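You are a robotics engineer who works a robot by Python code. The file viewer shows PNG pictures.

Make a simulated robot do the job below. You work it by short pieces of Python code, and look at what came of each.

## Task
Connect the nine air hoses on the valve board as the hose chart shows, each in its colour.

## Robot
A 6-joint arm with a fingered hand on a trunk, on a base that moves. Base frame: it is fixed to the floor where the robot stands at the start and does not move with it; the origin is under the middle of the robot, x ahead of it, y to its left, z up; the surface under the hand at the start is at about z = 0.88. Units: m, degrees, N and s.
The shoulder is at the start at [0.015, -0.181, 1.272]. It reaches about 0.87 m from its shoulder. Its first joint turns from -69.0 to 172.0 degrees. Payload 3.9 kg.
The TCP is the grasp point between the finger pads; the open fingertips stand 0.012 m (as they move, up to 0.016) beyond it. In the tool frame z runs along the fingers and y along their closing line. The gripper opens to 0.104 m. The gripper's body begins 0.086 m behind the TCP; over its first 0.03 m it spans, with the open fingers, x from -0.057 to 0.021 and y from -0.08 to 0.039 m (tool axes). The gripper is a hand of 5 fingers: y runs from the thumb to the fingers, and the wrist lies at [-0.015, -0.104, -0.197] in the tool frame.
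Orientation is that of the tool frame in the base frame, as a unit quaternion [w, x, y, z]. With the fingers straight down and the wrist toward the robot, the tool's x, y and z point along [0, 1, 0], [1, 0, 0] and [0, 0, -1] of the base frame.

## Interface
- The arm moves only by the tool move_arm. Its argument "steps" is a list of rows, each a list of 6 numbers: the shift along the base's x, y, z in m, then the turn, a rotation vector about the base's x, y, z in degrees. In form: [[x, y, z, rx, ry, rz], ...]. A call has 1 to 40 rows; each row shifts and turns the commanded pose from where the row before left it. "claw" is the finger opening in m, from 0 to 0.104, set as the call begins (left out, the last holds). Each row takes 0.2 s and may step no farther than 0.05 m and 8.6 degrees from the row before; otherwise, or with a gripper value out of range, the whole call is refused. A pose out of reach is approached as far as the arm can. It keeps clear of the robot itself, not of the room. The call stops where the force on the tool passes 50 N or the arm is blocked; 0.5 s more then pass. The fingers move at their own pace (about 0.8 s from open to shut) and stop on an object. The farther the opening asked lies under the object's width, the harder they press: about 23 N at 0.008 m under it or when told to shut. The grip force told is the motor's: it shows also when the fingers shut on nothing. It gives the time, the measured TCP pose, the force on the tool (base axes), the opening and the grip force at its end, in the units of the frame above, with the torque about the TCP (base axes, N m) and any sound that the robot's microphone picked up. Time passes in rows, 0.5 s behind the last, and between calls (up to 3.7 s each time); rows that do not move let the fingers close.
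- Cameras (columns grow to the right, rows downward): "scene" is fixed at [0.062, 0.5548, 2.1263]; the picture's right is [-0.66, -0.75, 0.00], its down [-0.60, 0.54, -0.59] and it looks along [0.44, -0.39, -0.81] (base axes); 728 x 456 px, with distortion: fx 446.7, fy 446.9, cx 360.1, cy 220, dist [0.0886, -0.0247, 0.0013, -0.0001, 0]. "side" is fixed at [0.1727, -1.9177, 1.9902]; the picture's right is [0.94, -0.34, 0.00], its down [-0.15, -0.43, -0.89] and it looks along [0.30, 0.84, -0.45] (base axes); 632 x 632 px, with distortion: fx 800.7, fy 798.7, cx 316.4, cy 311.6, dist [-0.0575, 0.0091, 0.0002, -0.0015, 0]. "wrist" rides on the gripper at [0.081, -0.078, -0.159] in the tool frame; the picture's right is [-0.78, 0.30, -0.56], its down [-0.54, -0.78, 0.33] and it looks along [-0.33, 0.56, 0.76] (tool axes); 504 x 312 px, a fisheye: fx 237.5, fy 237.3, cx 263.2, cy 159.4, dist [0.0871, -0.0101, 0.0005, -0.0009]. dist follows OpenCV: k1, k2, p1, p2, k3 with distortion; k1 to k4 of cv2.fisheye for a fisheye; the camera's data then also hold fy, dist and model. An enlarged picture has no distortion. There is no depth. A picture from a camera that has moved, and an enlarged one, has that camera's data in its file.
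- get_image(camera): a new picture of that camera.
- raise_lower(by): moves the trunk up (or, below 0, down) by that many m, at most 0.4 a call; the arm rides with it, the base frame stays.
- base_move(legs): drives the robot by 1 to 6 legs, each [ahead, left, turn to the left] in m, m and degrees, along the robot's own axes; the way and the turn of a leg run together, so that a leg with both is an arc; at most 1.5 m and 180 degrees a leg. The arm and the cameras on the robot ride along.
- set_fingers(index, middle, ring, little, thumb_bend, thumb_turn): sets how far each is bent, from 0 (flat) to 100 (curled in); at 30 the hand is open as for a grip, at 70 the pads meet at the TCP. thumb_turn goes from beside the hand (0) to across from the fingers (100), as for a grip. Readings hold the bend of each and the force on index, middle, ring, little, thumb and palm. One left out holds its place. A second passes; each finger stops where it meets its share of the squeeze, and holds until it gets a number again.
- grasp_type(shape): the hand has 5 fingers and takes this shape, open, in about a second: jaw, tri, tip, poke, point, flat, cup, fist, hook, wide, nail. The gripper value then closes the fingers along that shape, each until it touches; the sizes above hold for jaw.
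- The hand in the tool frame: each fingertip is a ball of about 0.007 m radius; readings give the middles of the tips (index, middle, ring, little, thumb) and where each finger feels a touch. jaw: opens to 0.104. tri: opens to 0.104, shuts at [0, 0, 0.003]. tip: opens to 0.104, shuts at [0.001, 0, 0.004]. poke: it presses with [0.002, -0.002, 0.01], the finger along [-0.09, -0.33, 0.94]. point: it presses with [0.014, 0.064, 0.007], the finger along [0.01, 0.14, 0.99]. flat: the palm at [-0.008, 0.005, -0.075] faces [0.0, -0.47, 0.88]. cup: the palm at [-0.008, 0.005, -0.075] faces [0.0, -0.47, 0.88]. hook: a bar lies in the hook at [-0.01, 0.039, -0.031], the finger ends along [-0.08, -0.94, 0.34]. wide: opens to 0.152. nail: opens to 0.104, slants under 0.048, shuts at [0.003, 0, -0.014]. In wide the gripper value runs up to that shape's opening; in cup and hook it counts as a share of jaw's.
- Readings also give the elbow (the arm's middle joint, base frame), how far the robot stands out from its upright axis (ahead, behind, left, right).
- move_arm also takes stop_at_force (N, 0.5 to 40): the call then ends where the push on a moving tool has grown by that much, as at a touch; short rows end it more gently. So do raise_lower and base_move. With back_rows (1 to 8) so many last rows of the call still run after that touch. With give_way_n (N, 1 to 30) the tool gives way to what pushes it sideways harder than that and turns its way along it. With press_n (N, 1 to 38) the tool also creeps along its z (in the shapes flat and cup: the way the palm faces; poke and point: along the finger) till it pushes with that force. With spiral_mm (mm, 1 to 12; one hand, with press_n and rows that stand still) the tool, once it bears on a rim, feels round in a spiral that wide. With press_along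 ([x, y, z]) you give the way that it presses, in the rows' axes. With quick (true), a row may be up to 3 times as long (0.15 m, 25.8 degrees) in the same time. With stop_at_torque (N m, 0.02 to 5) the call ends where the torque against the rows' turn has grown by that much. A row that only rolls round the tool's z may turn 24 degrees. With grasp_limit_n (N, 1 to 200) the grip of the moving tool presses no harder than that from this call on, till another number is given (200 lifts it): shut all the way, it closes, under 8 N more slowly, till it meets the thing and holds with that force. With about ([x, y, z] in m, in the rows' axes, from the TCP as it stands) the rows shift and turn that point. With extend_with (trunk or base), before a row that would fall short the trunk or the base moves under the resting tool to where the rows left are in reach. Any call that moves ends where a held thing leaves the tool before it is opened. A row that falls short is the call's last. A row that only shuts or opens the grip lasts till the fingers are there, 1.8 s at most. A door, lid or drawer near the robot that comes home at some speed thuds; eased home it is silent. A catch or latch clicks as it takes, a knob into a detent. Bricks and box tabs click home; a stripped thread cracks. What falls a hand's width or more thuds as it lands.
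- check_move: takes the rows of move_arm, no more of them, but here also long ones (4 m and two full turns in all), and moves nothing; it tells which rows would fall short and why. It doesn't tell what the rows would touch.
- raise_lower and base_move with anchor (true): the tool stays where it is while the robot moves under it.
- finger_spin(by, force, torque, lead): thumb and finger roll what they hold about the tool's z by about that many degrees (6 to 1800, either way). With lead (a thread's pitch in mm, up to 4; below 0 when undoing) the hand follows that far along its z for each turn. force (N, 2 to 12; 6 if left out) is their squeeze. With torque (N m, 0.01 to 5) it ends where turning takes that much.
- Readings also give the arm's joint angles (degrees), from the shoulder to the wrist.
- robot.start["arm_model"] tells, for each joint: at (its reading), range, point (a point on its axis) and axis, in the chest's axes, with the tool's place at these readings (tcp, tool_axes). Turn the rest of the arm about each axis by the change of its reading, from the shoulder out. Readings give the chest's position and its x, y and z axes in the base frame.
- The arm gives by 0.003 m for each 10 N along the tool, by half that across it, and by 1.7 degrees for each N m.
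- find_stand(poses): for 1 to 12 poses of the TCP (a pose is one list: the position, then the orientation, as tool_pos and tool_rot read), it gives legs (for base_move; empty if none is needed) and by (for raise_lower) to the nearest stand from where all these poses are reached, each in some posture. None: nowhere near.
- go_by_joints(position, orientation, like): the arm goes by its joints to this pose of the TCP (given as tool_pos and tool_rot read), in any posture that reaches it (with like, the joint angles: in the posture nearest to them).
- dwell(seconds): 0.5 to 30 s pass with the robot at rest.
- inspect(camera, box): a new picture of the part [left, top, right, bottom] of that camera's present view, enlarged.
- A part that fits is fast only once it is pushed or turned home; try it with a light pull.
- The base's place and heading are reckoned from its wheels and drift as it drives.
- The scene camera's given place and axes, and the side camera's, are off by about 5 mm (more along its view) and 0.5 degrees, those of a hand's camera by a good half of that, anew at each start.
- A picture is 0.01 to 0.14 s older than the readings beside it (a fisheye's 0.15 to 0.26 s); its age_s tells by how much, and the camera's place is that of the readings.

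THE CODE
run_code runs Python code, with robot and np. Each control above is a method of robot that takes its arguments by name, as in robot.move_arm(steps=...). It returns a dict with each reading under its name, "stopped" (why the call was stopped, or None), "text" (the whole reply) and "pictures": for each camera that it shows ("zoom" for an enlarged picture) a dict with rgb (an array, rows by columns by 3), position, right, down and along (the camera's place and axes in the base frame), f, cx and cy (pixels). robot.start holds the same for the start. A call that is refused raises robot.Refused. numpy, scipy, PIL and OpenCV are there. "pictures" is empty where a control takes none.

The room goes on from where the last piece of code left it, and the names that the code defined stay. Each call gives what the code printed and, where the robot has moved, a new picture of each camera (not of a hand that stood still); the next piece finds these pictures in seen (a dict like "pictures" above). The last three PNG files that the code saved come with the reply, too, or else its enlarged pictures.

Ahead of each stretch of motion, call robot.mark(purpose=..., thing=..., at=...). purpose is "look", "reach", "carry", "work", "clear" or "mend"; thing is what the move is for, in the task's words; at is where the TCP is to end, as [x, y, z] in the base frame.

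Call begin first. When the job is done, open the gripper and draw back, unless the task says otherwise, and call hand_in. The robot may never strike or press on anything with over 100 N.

Request:
begin()

```text
The code runs in /workdir/runs/start0.
time_s: 0.0
tool_pos: [0.3963, -0.4721, 1.3619]
tool_rot: [0.0, 0.707, 0.707, 0.002]
wrist_force: [0.4, -0.1, 0.3]
torque: [-0.01, -0.01, 0.01]
finger_gap: 0.1034
grip_force: 0.1
shape: jaw
bend: [30.0, 30.0, 30.0, 30.0, 30.0, 97.0]
finger forces: [0.0, 0.0, 0.0, 0.0, 0.1, 0.0]
fingertips: [[0.006, 0.0581, 0.0026], [-0.0102, 0.0594, 0.0039], [-0.0276, 0.059, 0.0003], [-0.0427, 0.0569, -0.0195], [0.0007, -0.0595, 0.0023]]
joint angles: [15.7, 131.0, 0.0, 98.3, 127.8, -62.3, 7.0]
elbow: [-0.0112, -0.4311, 1.4884]
trunk travel left (down, up): [-0.375, 0.082]
robot x, y, heading: [-0.0008, -0.0023, -0.0]
stands out: [0.473, 0.284, 0.284, 0.535]
chest position: [-0.0245, -0.0046, 1.2714]
chest axes: [[0.9998, 0.0001, -0.0191], [0.0, 1.0, 0.0038], [0.0191, -0.0038, 0.9998]]
at 0 s; pictures: scene, wrist, side
```

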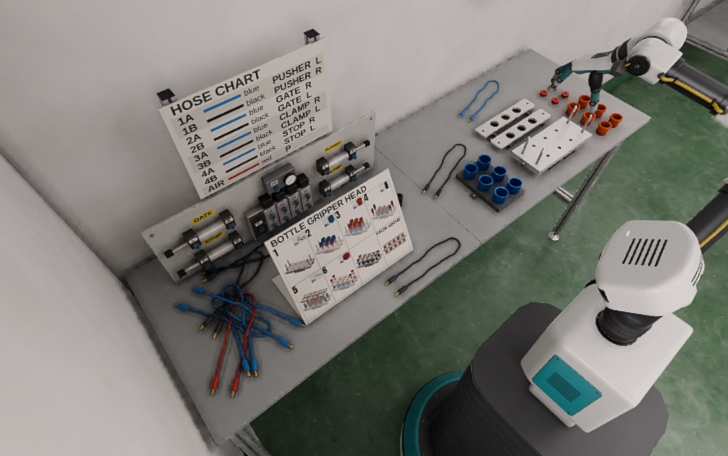

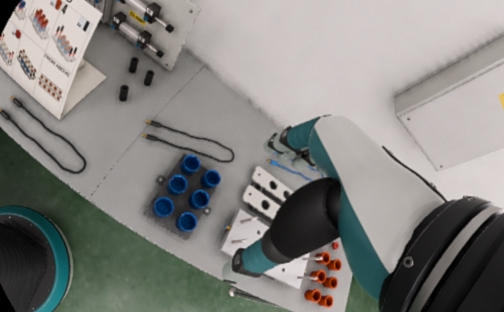

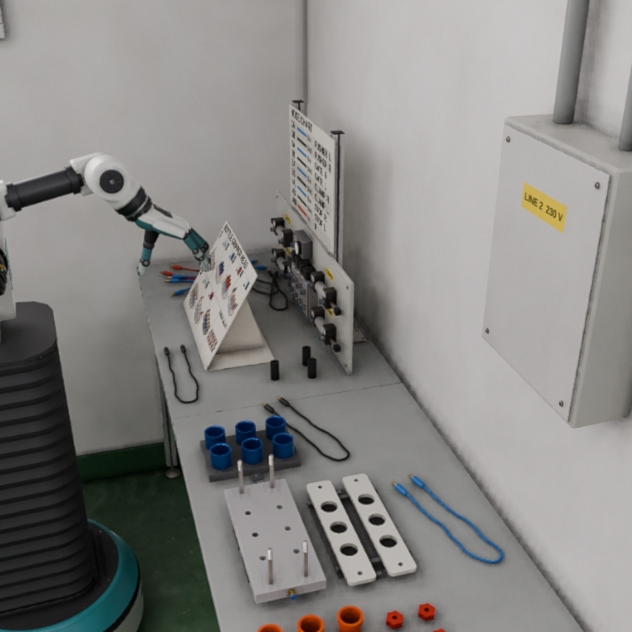

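```python
import numpy as np, cv2
from PIL import Image
print(robot.start.keys())
print(robot.start['arm_model'])
print(robot.start['text'])
for k,v in robot.start['pictures'].items():
    print(k,{a:b for a,b in v.items() if a!='rgb'})
r=robot.inspect(camera='scene',box=[140,20,400,240])
print(r['text']); print({a:b for a,b in r['pictures']['zoom'].items() if a!='rgb'}, r['pictures']['zoom']['rgb'].shape)
r=robot.inspect(camera='scene',box=[140,120,400,300])
r=robot.inspect(camera='scene',box=[150,240,340,420])
```

```text
dict_keys(['stopped', 'text', 'time_s', 'tool_pos', 'tool_rot', 'wrist_force', 'torque', 'finger_gap', 'grip_force', 'shape', 'bend', 'finger forces', 'fingertips', 'joint angles', 'elbow', 'trunk travel left (down, up)', 'robot x, y, heading', 'stands out', 'chest position', 'chest axes', 'pictures', 'arm_model'])
{'at': [15.66, 130.98, 0.0, 98.29, 127.83, -62.27, 7.03], 'range': [[-66.0, 170.0], [-23.0, 147.0], [0.0, 0.0], [2.0, 144.0], [-164.0, 164.0], [-115.0, 115.0], [-172.0, 172.0]], 'point': [[0.0401, -0.1068, 0.0015], [0.0401, -0.1765, 0.0017], [0.0225, -0.2512, 0.0647], [0.0102, -0.4255, 0.2197], [0.104, -0.4371, 0.2567], [0.3116, -0.4758, 0.2979], [0.3455, -0.4761, 0.2547]], 'axis': [[-0.0001, -1.0, 0.0038], [-0.9629, -0.001, -0.2699], [0.0, 0.0, 0.0], [-0.2037, 0.6585, 0.7245], [0.9784, 0.1094, 0.1756], [0.0962, -0.992, 0.0822], [0.6174, -0.0053, -0.7866]], 'slides': [False, False, False, False, False, False, False], 'tcp': [0.4199, -0.4621, 0.1027], 'tool_axes': [[0.0001, 1.0, -0.0067], [0.9998, 0.0, 0.0196], [0.0196, -0.0067, -0.9998]]}
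time_s: 0.0
tool_pos: [0.3963, -0.4721, 1.3619]
tool_rot: [0.0, 0.707, 0.707, 0.002]
wrist_force: [0.4, -0.1, 0.3]
torque: [-0.01, -0.01, 0.01]
finger_gap: 0.1034
grip_force: 0.1
shape: jaw
bend: [30.0, 30.0, 30.0, 30.0, 30.0, 97.0]
finger forces: [0.0, 0.0, 0.0, 0.0, 0.1, 0.0]
fingertips: [[0.006, 0.0581, 0.0026], [-0.0102, 0.0594, 0.0039], [-0.0276, 0.059, 0.0003], [-0.0427, 0.0569, -0.0195], [0.0007, -0.0595, 0.0023]]
joint angles: [15.7, 131.0, 0.0, 98.3, 127.8, -62.3, 7.0]
elbow: [-0.0112, -0.4311, 1.4884]
trunk travel left (down, up): [-0.375, 0.082]
robot x, y, heading: [-0.0008, -0.0023, -0.0]
stands out: [0.473, 0.284, 0.284, 0.535]
chest position: [-0.0245, -0.0046, 1.2714]
chest axes: [[0.9998, 0.0001, -0.0191], [0.0, 1.0, 0.0038], [0.0191, -0.0038, 0.9998]]
scene {'position': array([0.062 , 0.5548, 2.1263]), 'right': array([-0.6641, -0.7477,  0.    ]), 'down': array([-0.6048,  0.5372, -0.588 ]), 'along': array([ 0.4396, -0.3905, -0.8089]), 'f': 446.7, 'cx': 360.1, 'cy': 220.0, 'fy': 446.9, 'dist': array([ 0.0886, -0.0247,  0.0013, -0.0001,  0.    ]), 'model': 'radial', 'age_s': 0.029}
wrist {'position': array([ 0.3184, -0.392 ,  1.5214]), 'right': array([ 0.2965, -0.7768,  0.5554]), 'down': array([-0.7757, -0.5352, -0.3344]), 'along': array([ 0.5572, -0.3317, -0.7613]), 'f': 237.5, 'cx': 263.2, 'cy': 159.4, 'fy': 237.3, 'dist': array([ 0.0871, -0.0101,  0.0005, -0.0009]), 'model': 'fisheye', 'age_s': 0.238}
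side {'position': array([ 0.1727, -1.9177,  1.9902]), 'right': array([ 0.9418, -0.3362,  0.    ]), 'down': array([-0.152 , -0.4258, -0.8919]), 'along': array([ 0.2999,  0.84  , -0.4522]), 'f': 800.7, 'cx': 316.4, 'cy': 311.6, 'fy': 798.7, 'dist': array([-0.0575,  0.0091,  0.0002, -0.0015,  0.    ]), 'model': 'radial', 'age_s': 0.018}
2.09 times; it has an f, cx and cy of its own
{'position': array([0.062 , 0.5548, 2.1263]), 'right': array([-0.6641, -0.7477,  0.    ]), 'down': array([-0.6048,  0.5372, -0.588 ]), 'along': array([ 0.4396, -0.3905, -0.8089]), 'f': 933.6, 'cx': 547.7, 'cy': 411.6, 'age_s': 0.029} (453, 728, 3)
at 0 s; pictures: 002_zoom.png, 003_zoom.png, 004_zoom.png
```

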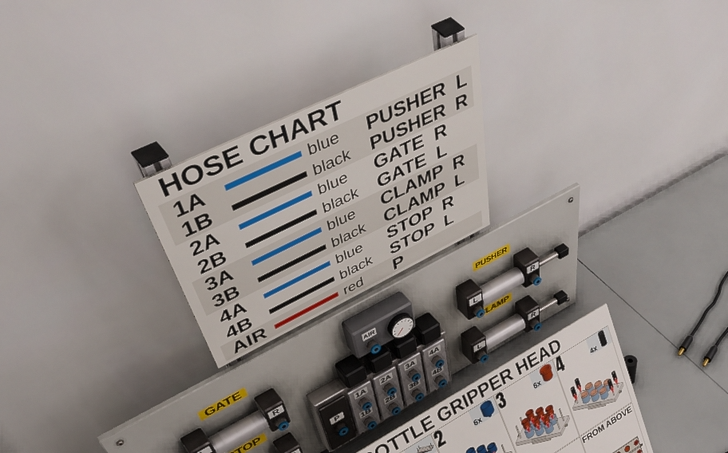

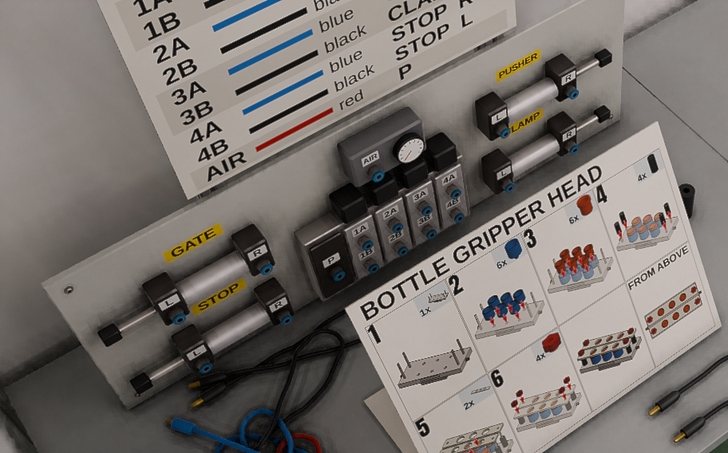

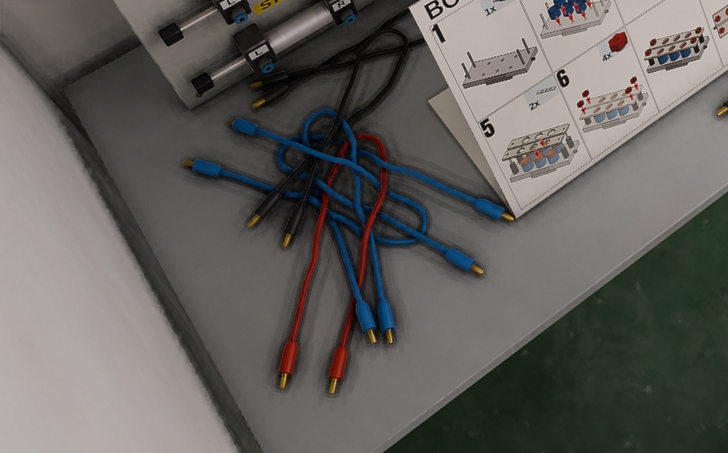

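```python
Z={}
def insp(cam,box,name):
    r=robot.inspect(camera=cam,box=box)
    p=r['pictures']['zoom']; Z[name]=p
    print(name,r['text'],p['rgb'].shape,p['f'],p['cx'],p['cy'])
    return p
insp('scene',[240,150,340,250],'s_valve')
insp('side',[150,180,380,410],'d_board')
insp('side',[250,190,370,390],'d_board2')
```

```text
s_valve 4.55 times; it has an f, cx and cy of its own (453, 728, 3) 2030.6 680.7 317.3
d_board 2.73 times; it has an f, cx and cy of its own (632, 632, 3) 2188.1 456.8 361.7
d_board2 3.15 times; it has an f, cx and cy of its own (632, 632, 3) 2519.7 335.9 384.4
at 0 s; pictures: 005_zoom.png, 006_zoom.png, 007_zoom.png
```

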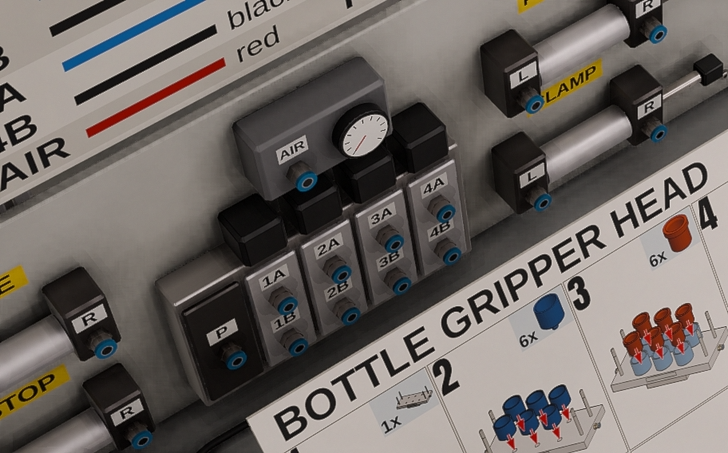

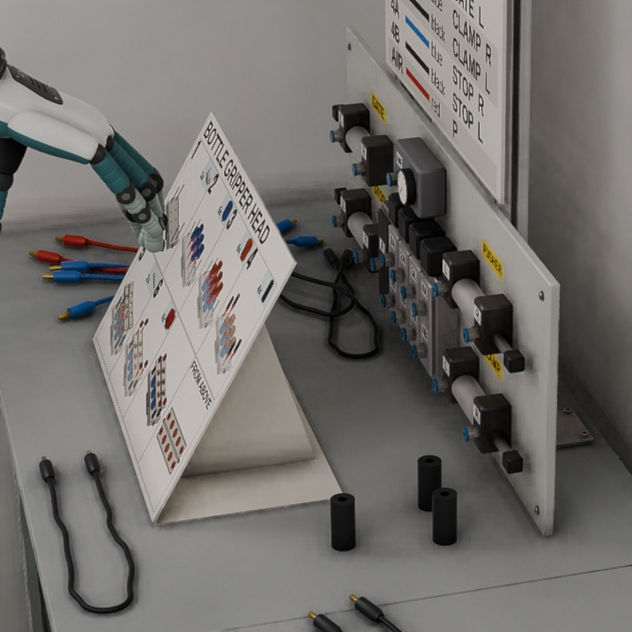

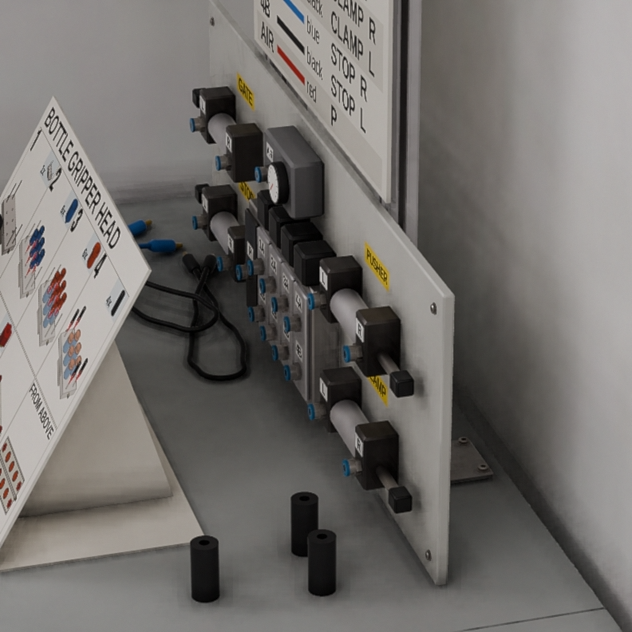

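```python
from scipy.spatial.transform import Rotation as Rot
from scipy.optimize import least_squares
np.set_printoptions(precision=4,suppress=True,linewidth=160)
def camR(p): return np.array([p['right'],p['down'],p['along']])
def Kof(p): return np.array([[p['f'],0,p['cx']],[0,p.get('fy',p['f']),p['cy']],[0,0,1.]])
def ray(p,uv):
    uv=np.array(uv,float).reshape(1,1,2)
    m=p.get('model')
    if m=='fisheye': n=cv2.fisheye.undistortPoints(uv,Kof(p),np.array(p['dist'],float))[0,0]
    elif m=='radial': n=cv2.undistortPoints(uv,Kof(p),np.array(p['dist'],float))[0,0]
    else: n=np.array([(uv[0,0,0]-p['cx'])/p['f'],(uv[0,0,1]-p['cy'])/p.get('fy',p['f'])])
    d=camR(p).T@np.array([n[0],n[1],1.]); return np.array(p['position'],float),d/np.linalg.norm(d)
def proj(p,X):
    X=np.array(X,float); one=X.ndim==1; X=X.reshape(-1,3)
    c=(X-p['position'])@camR(p).T
    m=p.get('model')
    if m=='fisheye':
        r=np.hypot(c[:,0],c[:,1]); th=np.arctan2(r,c[:,2]); k=p['dist']
        td=th*(1+k[0]*th**2+k[1]*th**4+k[2]*th**6+k[3]*th**8); s=td/np.maximum(r,1e-9)
        uv=np.c_[p['cx']+p['f']*s*c[:,0],p['cy']+p['fy']*s*c[:,1]]
    elif m=='radial':
        uv=cv2.projectPoints(c,np.zeros(3),np.zeros(3),Kof(p),np.array(p['dist'],float))[0][:,0]
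    else: uv=np.c_[p['cx']+p['f']*c[:,0]/c[:,2],p['cy']+p.get('fy',p['f'])*c[:,1]/c[:,2]]
    return uv[0] if one else uv
def onz(p,uv,z):
    o,d=ray(p,uv); return o+d*(z-o[2])/d[2]
def onplane(p,uv,p0,n):
    o,d=ray(p,uv); n=np.array(n,float); return o+d*((np.array(p0)-o)@n)/(d@n)
def tri(*obs):
    A=np.zeros((3,3));b=np.zeros(3);rs=[]
    for p,uv in obs:
        o,d=ray(p,uv); M=np.eye(3)-np.outer(d,d); A+=M;b+=M@o; rs.append((o,M))
    X=np.linalg.solve(A,b); return X,max(np.linalg.norm(M@(X-o)) for o,M in rs)
def save(name,img): Image.fromarray(np.ascontiguousarray(img).astype(np.uint8)).save(name)
S0=robot.start['pictures']
sv=Z['s_valve']; db=Z['d_board']; db2=Z['d_board2']
insp('scene',[300,105,390,205],'s_right')
insp('scene',[140,195,260,295],'s_left')
insp('side',[262,205,367,310],'d_left')
```

```text
s_right 4.56 times; it has an f, cx and cy of its own (453, 728, 3) 2037.3 432.7 521.7
s_left 4.57 times; it has an f, cx and cy of its own (453, 728, 3) 2040.6 1084.1 113.6
d_left 5.99 times; it has an f, cx and cy of its own (632, 632, 3) 4799.0 327.2 641.4
at 0 s; pictures: 008_zoom.png, 009_zoom.png, 010_zoom.png
```

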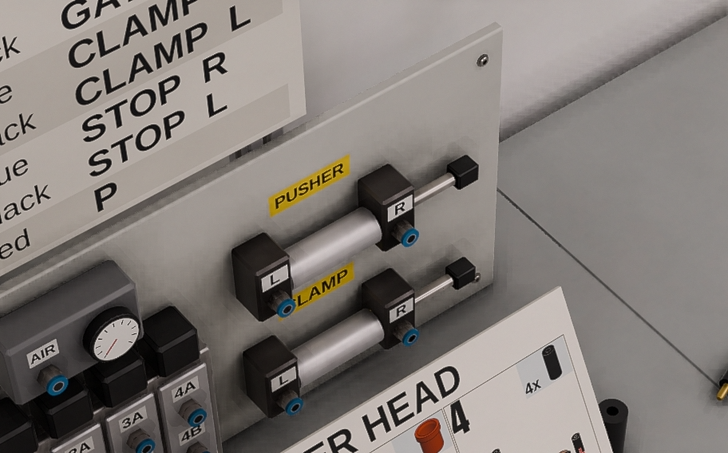

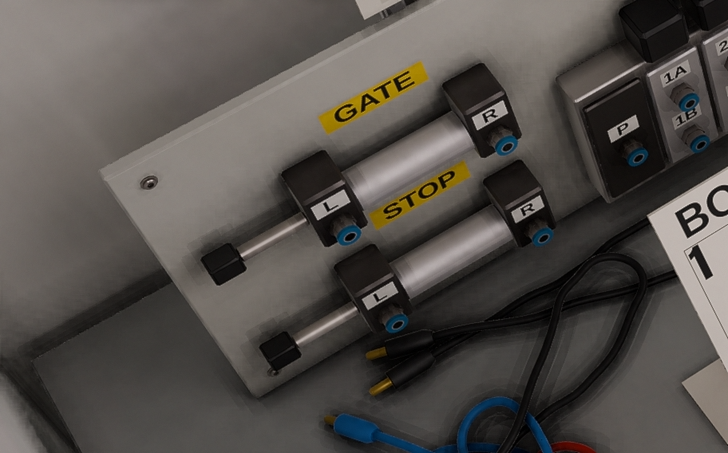

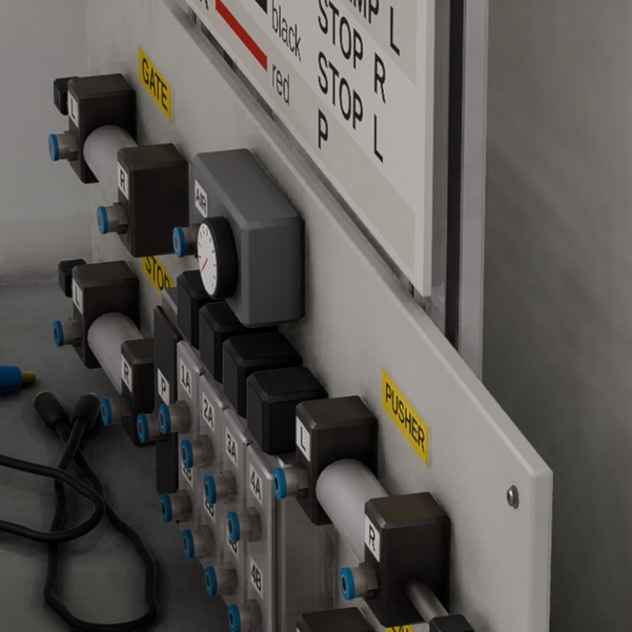

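```python
insp('side',[265,262,370,380],'d_right')
insp('scene',[250,155,480,335],'s_card')
insp('scene',[400,65,540,215],'s_loose')
```

```text
d_right 5.34 times; it has an f, cx and cy of its own (632, 632, 3) 4276.2 309.9 265.5
s_card 2.53 times; it has an f, cx and cy of its own (453, 728, 3) 1130.9 351.6 164.3
s_loose 3.05 times; it has an f, cx and cy of its own (453, 728, 3) 1363.8 32.5 468.5
at 0 s; pictures: 011_zoom.png, 012_zoom.png, 013_zoom.png
```

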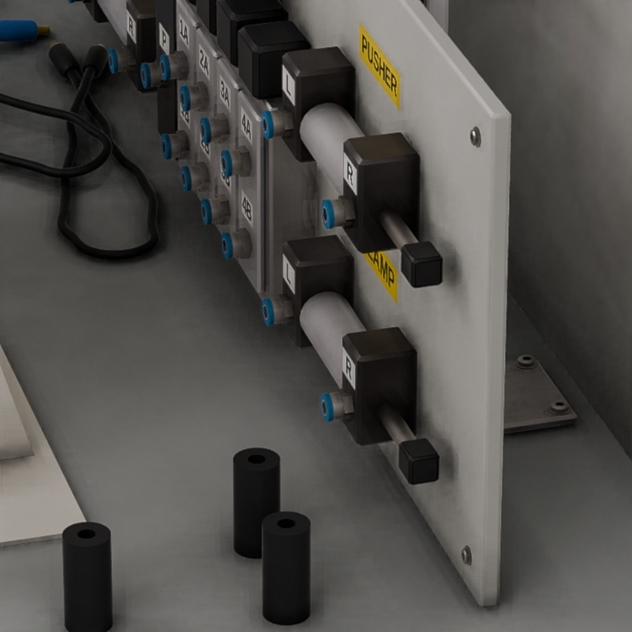

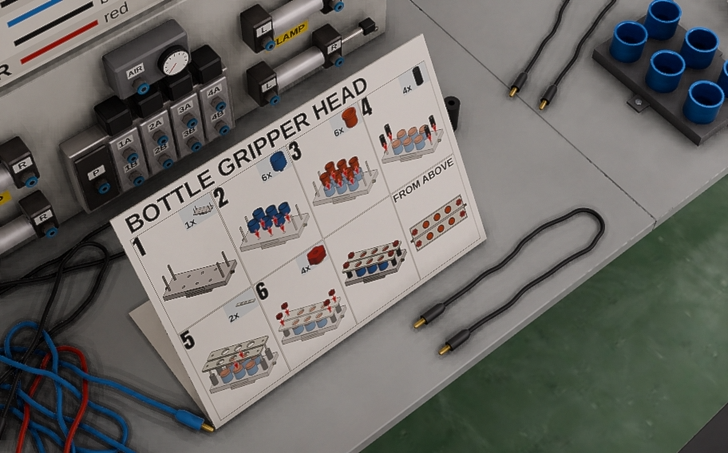

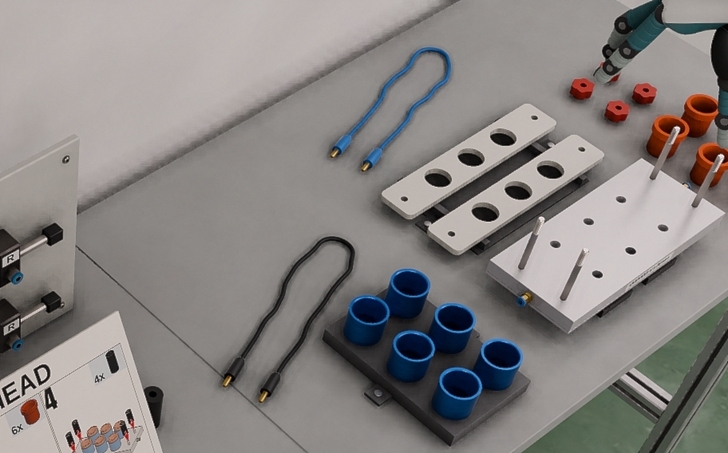

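```python
sl,sr,dl,dr,sc,slo=[Z[k] for k in ['s_left','s_right','d_left','d_right','s_card','s_loose']]
obs={
'GATE L':[(sl,(349,236)),(dl,(53,147))],
'GATE R':[(sl,(506,145)),(dl,(102,220))],
'STOP L':[(sl,(397,324)),(dl,(58,333))],
'STOP R':[(sl,(543,237)),(dl,(106,411))],
'P':[(sv,(236,360)),(dl,(142,428))],
'AIR':[(sv,(307,182)),(dl,(178,241))],
'1A':[(sv,(288,305)),(dl,(163,419))],
'1B':[(sv,(298,348)),(dl,(165,507))],
'2A':[(sv,(342,274)),(dl,(186,454))],
'2B':[(sv,(351,317)),(dl,(187,543))],
'3A':[(sv,(395,243)),(dl,(208,490))],
'3B':[(sv,(402,286)),(dl,(210,580))],
'4A':[(sv,(447,213)),(dr,(225,163))],
'4B':[(sv,(452,256)),(dr,(227,245))],
'PUSHER L':[(sr,(286,308)),(dr,(267,124))],
'PUSHER R':[(sr,(409,238)),(dr,(327,213))],
'CLAMP L':[(sr,(295,407)),(dr,(268,311))],
'CLAMP R':[(sr,(411,338)),(dr,(326,407))],
'cardTL':[(sc,(110,218)),(db,(211,113))],
'cardTR':[(sc,(422,34)),(db,(295,265))],
'cardBR':[(sc,(486,238)),(db,(155,523))],
'cardBL':[(sc,(215,429)),(db,(93,340))],
'boardTR':[(sr,(500,27)),(dr,(497,117))],
'boardBR':[(sr,(492,283)),(dr,(484,604))],
'boardTL':[(sl,(102,172)),(db,(347,28))],
'blk1a':[(sc,(417,325)),(db,(88,452))],
'blk1b':[(sc,(442,353)),(db,(44,458))],
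'blk2a':[(sc,(511,95)),(db,(352,597))],
'blk2b':[(sc,(542,108)),(db,(310,614))],
}
T0={}
for k,v in obs.items():
    X,e=tri(*v); T0[k]=X; print(k,X,round(e,4))
print('card base back right',onz(db,(342,500),0.88))
for uv in [(343,545),(445,540),(429,505)]: print('spacer',onz(db,uv,0.88))
print('card base back left',onz(sc,(128,312),0.88))
print('table edge',onz(S0['scene'],(218,443),0.88),onz(S0['scene'],(650,117),0.88),onz(S0['scene'],(125,275),0.88),onz(S0['scene'],(528,50),0.88))
```

```text
GATE L [0.8648 0.4425 1.0547] 0.0102
GATE R [0.859  0.3327 1.0546] 0.0106
STOP L [0.8653 0.442  0.9449] 0.0107
STOP R [0.8592 0.3323 0.9448] 0.0108
P [0.8546 0.2528 0.9696] 0.011
AIR [0.8491 0.1737 1.1044] 0.0097
1A [0.8516 0.2066 0.9949] 0.0111
1B [0.8519 0.2075 0.9446] 0.0107
2A [0.8493 0.1628 0.9944] 0.0108
2B [0.8492 0.1633 0.9445] 0.0106
3A [0.8465 0.1188 0.9945] 0.0111
3B [0.847  0.1193 0.9445] 0.0108
4A [0.8438 0.0747 0.9947] 0.0108
4B [0.8448 0.0752 0.9443] 0.0108
PUSHER L [ 0.8397 -0.0061  1.054 ] 0.0103
PUSHER R [ 0.8335 -0.1152  1.0537] 0.0102
CLAMP L [ 0.8398 -0.0068  0.9441] 0.0103
CLAMP R [ 0.8334 -0.1163  0.9438] 0.0106
cardTL [0.6925 0.3168 1.1503] 0.0118
cardTR [ 0.6684 -0.1011  1.147 ] 0.0101
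cardBR [ 0.5208 -0.093   0.8884] 0.0099
cardBL [0.5443 0.3271 0.8888] 0.0113
boardTR [ 0.8733 -0.2367  1.1537] 0.0099
boardBR [ 0.8724 -0.2375  0.8874] 0.0098
boardTL [0.9164 0.5369 1.1566] 0.0125
blk1a [0.4865 0.0618 0.8927] 0.0107
blk1b [0.4407 0.0647 0.8919] 0.0096
blk2a [ 0.662  -0.287   0.8919] 0.0106
blk2b [ 0.6173 -0.3023  0.8923] 0.0102
card base back right [ 0.6985 -0.1042  0.88  ]
spacer [ 0.6746 -0.1862  0.88  ]
spacer [ 0.7701 -0.2105  0.88  ]
spacer [ 0.7771 -0.1427  0.88  ]
card base back left [0.7542 0.3121 0.88  ]
table edge [0.4627 0.6703 0.88  ] [ 0.3524 -1.248   0.88  ] [1.0663 0.6377 0.88  ] [ 0.951  -1.2752  0.88  ]
at 0 s; pictures: none, as the robot has not moved
```

```python
insp('side',[0,130,230,300],'d_arm')
insp('scene',[530,0,728,140],'s_arm')
insp('wrist',[0,0,210,140],'w_card')
```

```text
d_arm 2.71 times; it has an f, cx and cy of its own (632, 632, 3) 2170.2 866.1 581.1
s_arm 3.30 times; it has an f, cx and cy of its own (453, 728, 3) 1473.8 -488.8 706.5
w_card 1.03 times; it has an f, cx and cy of its own (504, 504, 3) 244.4 524.0 524.0
at 0 s; pictures: 014_zoom.png, 015_zoom.png, 016_zoom.png
```

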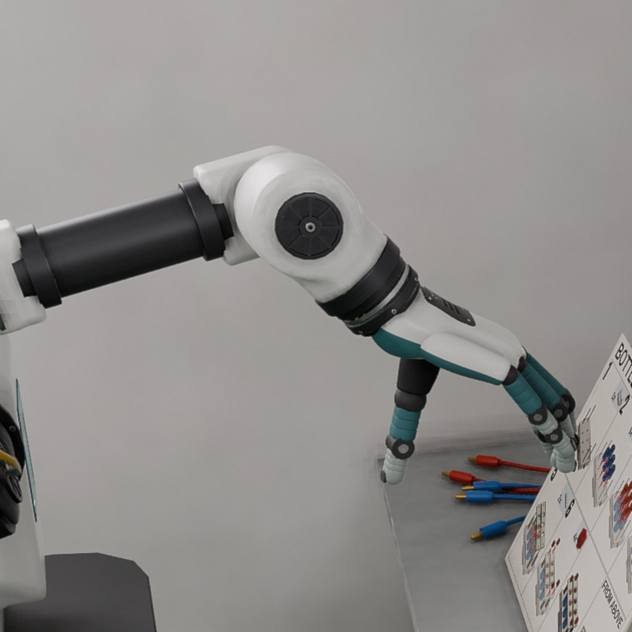

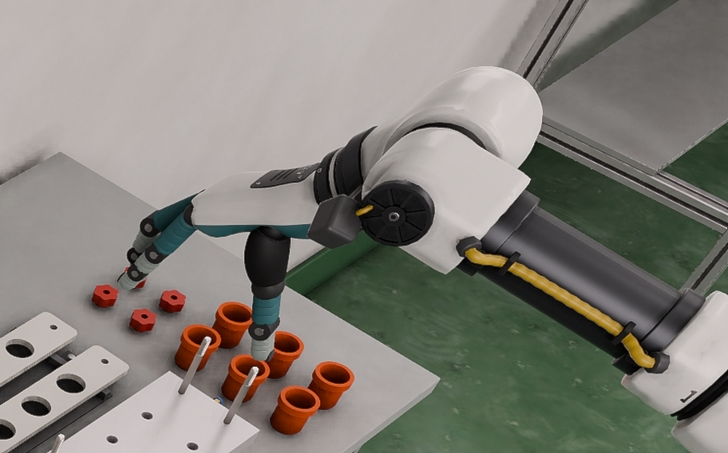

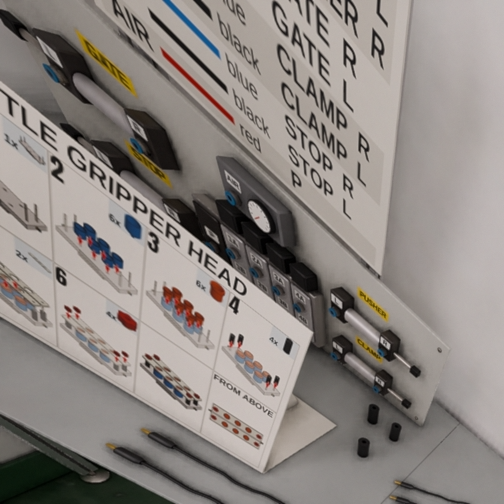

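```python
AM=robot.start['arm_model']
q0=np.array(AM['at']); JP=np.array(AM['point']); JA=np.array(AM['axis']); JR=np.array(AM['range'])
Rt0=np.array(AM['tool_axes']).T; pt0=np.array(AM['tcp'])
def rotv(v): return Rot.from_rotvec(v).as_matrix()
def fk_all(q):
    R=np.eye(3);t=np.zeros(3);out=[]
    for i in range(7):
        if i!=2:
            Ri=rotv(JA[i]/np.linalg.norm(JA[i])*np.radians(q[i]-q0[i]))
            t=t+R@(JP[i]-Ri@JP[i]); R=R@Ri
        out.append((R.copy(),t.copy()))
    return out
def q2R(q): return Rot.from_quat([q[1],q[2],q[3],q[0]]).as_matrix()
def R2q(R):
    q=Rot.from_matrix(R).as_quat(); return [float(q[3]),float(q[0]),float(q[1]),float(q[2])]
def chest(r): return np.array(r['chest axes']).T,np.array(r['chest position'])
st=robot.start
Rc,pc=chest(st)
print(Rc@pt0+pc, st['tool_pos'], Rc@Rt0, q2R(st['tool_rot']))
W=lambda X: (Rc@np.array(X).T).T+pc
for i in range(7): print(i,W(JP[i]), 'tool',Rt0.T@(JP[i]-pt0), Rt0.T@JA[i])
def overlay(p,pts,name,scale=1,col=(255,0,0),lines=None):
    im=cv2.resize(p['rgb'],None,fx=scale,fy=scale,interpolation=cv2.INTER_CUBIC).copy()
    for X in pts:
        uv=(proj(p,X)+0.5)*scale-0.5; cv2.circle(im,(int(round(uv[0])),int(round(uv[1]))),3,col,1)
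    if lines:
        for a,b in lines:
            P=(proj(p,np.linspace(a,b,20))+0.5)*scale-0.5
            cv2.polylines(im,[np.round(P).astype(np.int32)],False,(0,255,0),1)
    save(name,im)
tips=np.array(st['fingertips']); Rt=q2R(st['tool_rot']); pt=np.array(st['tool_pos'])
pts=[W(JP[i]) for i in [0,1,3,4,5,6]]+[pt]+list(tips@Rt.T+pt)+[S0['wrist']['position']]
overlay(Z['d_arm'],pts,'o1.png',1.5); overlay(Z['s_arm'],pts,'o2.png',1.5)
# height guesses for the robot body
print('column', onplane(S0['side'],(55,322),[0,0,0],[0,1,0]), onplane(S0['side'],(100,560),[0,-0.1,0],[0,1,0]), onplane(S0['side'],(143,590),[0,-0.1,0],[0,1,0]))
```

```text
[ 0.3973 -0.467   1.3643] [0.3963, -0.4721, 1.3619] [[-0.      1.      0.0005]
 [ 1.      0.     -0.0029]
 [-0.0029  0.0005 -1.    ]] [[-0.      1.      0.0028]
 [ 1.     -0.      0.0028]
 [ 0.0028  0.0028 -1.    ]]
0 [ 0.0156 -0.1114  1.2717] tool [ 0.3559 -0.3817  0.0914] [-1.     -0.      0.0029]
1 [ 0.0156 -0.1811  1.2717] tool [ 0.2862 -0.3817  0.0916] [ 0.0007 -0.968   0.251 ]
2 [-0.0008 -0.256   1.3347] tool [ 0.2111 -0.3981  0.0288] [0. 0. 0.]
3 [-0.0101 -0.4309  1.4892] tool [ 0.0358 -0.4073 -0.1253] [ 0.6536 -0.1895 -0.7328]
4 [ 0.0844 -0.4427  1.5244] tool [ 0.0239 -0.3128 -0.1603] [ 0.1083  0.9816 -0.1571]
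5 [ 0.2927 -0.4815  1.5615] tool [-0.015  -0.1045 -0.1972] [-0.9925  0.0978 -0.0737]
6 [ 0.3258 -0.4816  1.5176] tool [-0.015  -0.0714 -0.1533] [0.     0.6019 0.7986]
column [0.1504 0.     1.0486] [ 0.1629 -0.1     0.3229] [ 0.2701 -0.1     0.1673]
at 0 s; pictures: o1.png, o2.png
```

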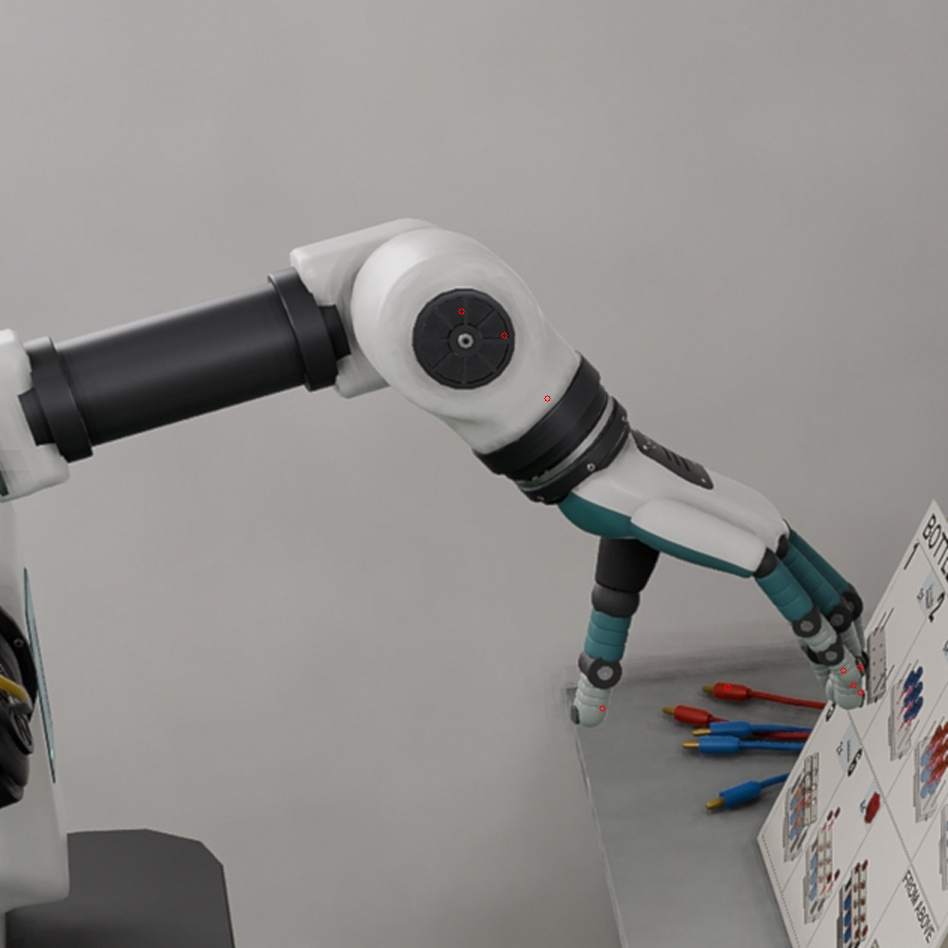

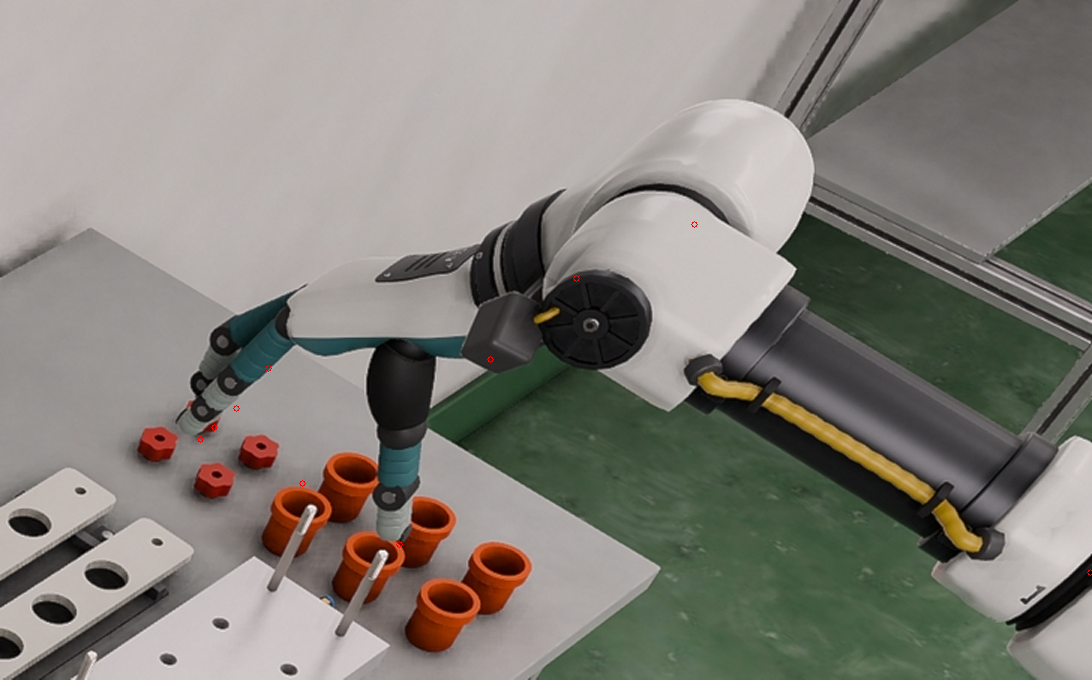

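```python
insp('scene',[168,268,289,344],'s_heap1')
insp('scene',[195,328,316,404],'s_heap2')
insp('scene',[225,255,346,331],'s_heap3')
```

```text
s_heap1 5.99 times; it has an f, cx and cy of its own (453, 728, 3) 2676.1 1141.0 -282.0
s_heap2 6.06 times; it has an f, cx and cy of its own (453, 728, 3) 2705.3 986.9 -642.7
s_heap3 6.00 times; it has an f, cx and cy of its own (453, 728, 3) 2679.0 807.5 -208.0
at 0 s; pictures: 017_zoom.png, 018_zoom.png, 019_zoom.png
```

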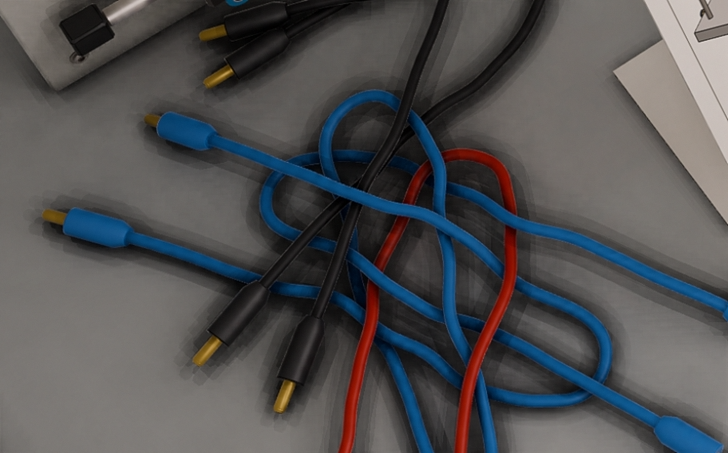

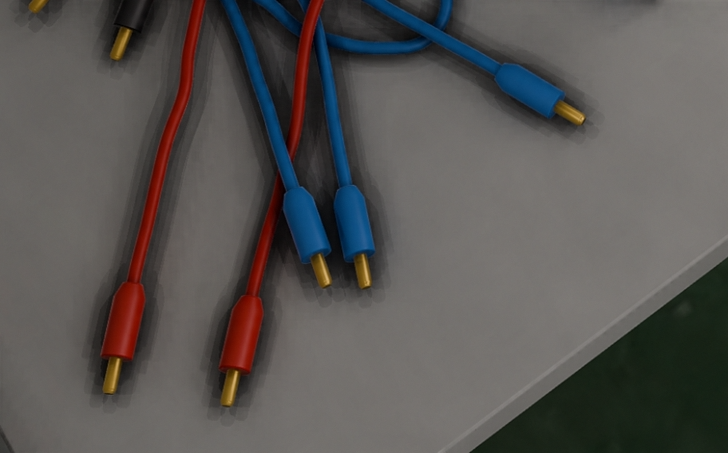

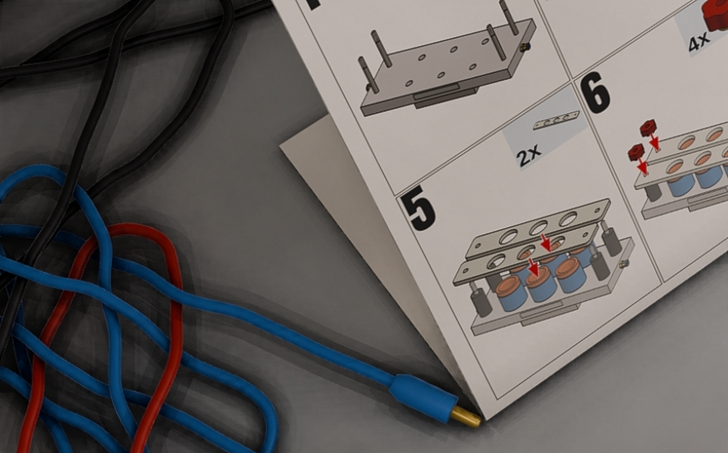

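```python
h1,h2,h3=Z['s_heap1'],Z['s_heap2'],Z['s_heap3']
zt=0.887
a,b,c=[onz(h2,uv,zt) for uv in [(131,281),(118,355),(110,392)]]
print('body',np.linalg.norm(a-b),'tip',np.linalg.norm(b-c), 'dia',32*((a-h2['position'])@h2['along'])/h2['f'],'tipdia',15*((a-h2['position'])@h2['along'])/h2['f'],'hose',13*((a-h2['position'])@h2['along'])/h2['f'])
def plen(p,uvs,z=0.885):
    P=np.array([onz(p,uv,z) for uv in uvs]); return np.linalg.norm(np.diff(P,axis=0),axis=1).sum()
print('blk1',plen(sc,[(417,325),(447,303),(480,279),(505,262),(524,240),(550,224),(580,211),(596,214),(603,227),(590,248),(557,268),(528,287),(508,306),(470,331),(442,353)]))
print('blk2',plen(slo,[(225,385),(244,356),(262,323),(277,305),(291,272),(310,254),(325,240),(343,241),(353,254),(348,274),(333,290),(322,307),(310,322),(301,343),(278,372),(261,401)]))
print('blue',plen(slo,[(332,157),(352,133),(378,105),(386,86),(408,68),(418,52),(435,49),(448,60),(445,78),(428,94),(411,110),(404,126),(380,148),(363,170)]))
def ortho(pics,x0,x1,y0,y1,z,res=0.001):
    # image: up=+x, right=-y
    xs=np.arange(x1,x0,-res); ys=np.arange(y1,y0,-res)
    X,Y=np.meshgrid(xs,ys,indexing='ij'); P=np.c_[X.ravel(),Y.ravel(),np.full(X.size,z)]
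    out=np.zeros(X.shape+(3,),np.uint8)
    for p in pics:
        uv=proj(p,P).reshape(X.shape+(2,)).astype(np.float32)
        h,w=p['rgb'].shape[:2]
        m=(uv[...,0]>=0)&(uv[...,0]<w-1)&(uv[...,1]>=0)&(uv[...,1]<h-1)
        im=cv2.remap(p['rgb'],uv[...,0],uv[...,1],cv2.INTER_LINEAR); out[m]=im[m]
    for x in np.arange(np.ceil(x0*10)/10,x1,0.1):
        r=int((x1-x)/res); cv2.line(out,(0,r),(12,r),(255,255,0),1); cv2.putText(out,'%.1f'%x,(14,r+4),0,0.4,(255,255,0),1)
        for y in np.arange(np.ceil(y0*10)/10,y1,0.1):
            cv2.drawMarker(out,(int((y1-y)/res),r),(255,255,0),cv2.MARKER_CROSS,7,1)
    for y in np.arange(np.ceil(y0*10)/10,y1,0.1):
        c=int((y1-y)/res); cv2.putText(out,'%.1f'%y,(c-10,12),0,0.4,(255,255,0),1)
    return out
save('o1.png',ortho([S0['scene'],sc,slo,sl,h1,h2,h3],0.3,1.1,-0.8,0.75,0.885,0.0011))
```

```text
body 0.0327359655785406 tip 0.01599408572083527 dia 0.014519460138581974 tipdia 0.006805996939960301 hose 0.005898530681298927
blk1 0.6083064881681848
blk2 0.6121418130388689
blue 0.6134321270752894
at 0 s; pictures: o1.png
```

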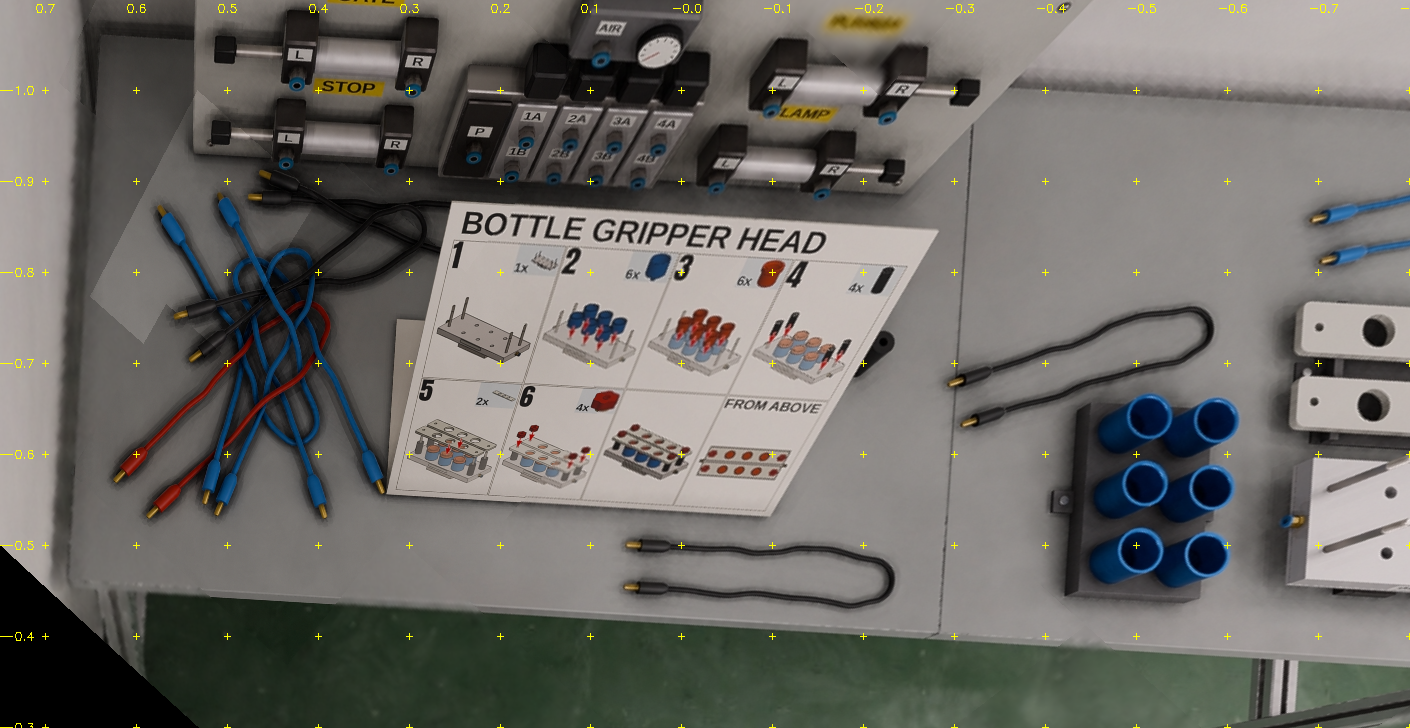

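```python
da=Z['d_arm']
def toolpt(uv15,xt):
    uv=(np.array(uv15)+np.array([9,-4]))/1.5
    X=onplane(da,uv,pt+Rt[:,0]*xt,Rt[:,0]); return Rt.T@(X-pt)
for n,uv,xt in [('thumbtip',(592,712),0),('thumbIP',(602,673),0),('thumbMCP',(618,600),0),('thumbbase',(630,550),0),('littleMCP',(768,565),-0.05),('littlePIP',(806,624),-0.05),('littleDIP',(830,655),-0.05),
  ('back1',(635,432),-0.015),('back2',(787,520),0.0),('palm1',(560,505),-0.03),('palm2',(640,545),-0.03),('palm3',(750,577),-0.04),('idxPIP',(852,605),0.012),('midPIP',(840,618),-0.01),
  ('fl1',(585,355),-0.015),('fl2',(475,455),-0.015),('fl3',(628,410),-0.015),('fl4',(520,490),-0.015),('cap',(465,340),-0.06),('hous top',(450,228),-0.015),('hous left',(352,300),-0.015)]:
    print(n,toolpt(uv,xt))
print(robot.find_stand(poses=[[0.83,0.2,0.945]+R2q(Rot.from_euler('y',-20,degrees=True).as_matrix()@np.array([[1,0,0],[0,-1,0],[0,0,-1.]]))]))
```

```text
thumbtip [ 0.     -0.0601  0.0024]
thumbIP [-0.     -0.0535 -0.0169]
thumbMCP [ 0.     -0.0426 -0.0526]
thumbbase [-0.     -0.0347 -0.0766]
littleMCP [-0.05    0.0205 -0.0803]
littlePIP [-0.05    0.036  -0.0489]
littleDIP [-0.05    0.0461 -0.0317]
back1 [-0.015  -0.0291 -0.1387]
back2 [-0.      0.0399 -0.0818]
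palm1 [-0.03   -0.0677 -0.1137]
palm2 [-0.03   -0.0339 -0.09  ]
palm3 [-0.04    0.0135 -0.0716]
idxPIP [ 0.012   0.0706 -0.0296]
midPIP [-0.01    0.0599 -0.0328]
fl1 [-0.015  -0.0479 -0.1772]
fl2 [-0.015  -0.101  -0.1365]
fl3 [-0.015  -0.0313 -0.1495]
fl4 [-0.015  -0.0831 -0.1176]
cap [-0.06   -0.1031 -0.2037]
hous top [-0.015  -0.0998 -0.2402]
hous left [-0.015  -0.1448 -0.2127]
{'stopped': None, 'text': 'legs: [[0.225, 0.3, 0.0], [0.0, 0.0, 15.0]]\nby: 0.0', 'legs': [[0.225, 0.3, 0.0], [0.0, 0.0, 15.0]], 'by': 0.0, 'pictures': {}}
at 0 s; pictures: scene, wrist, side
```

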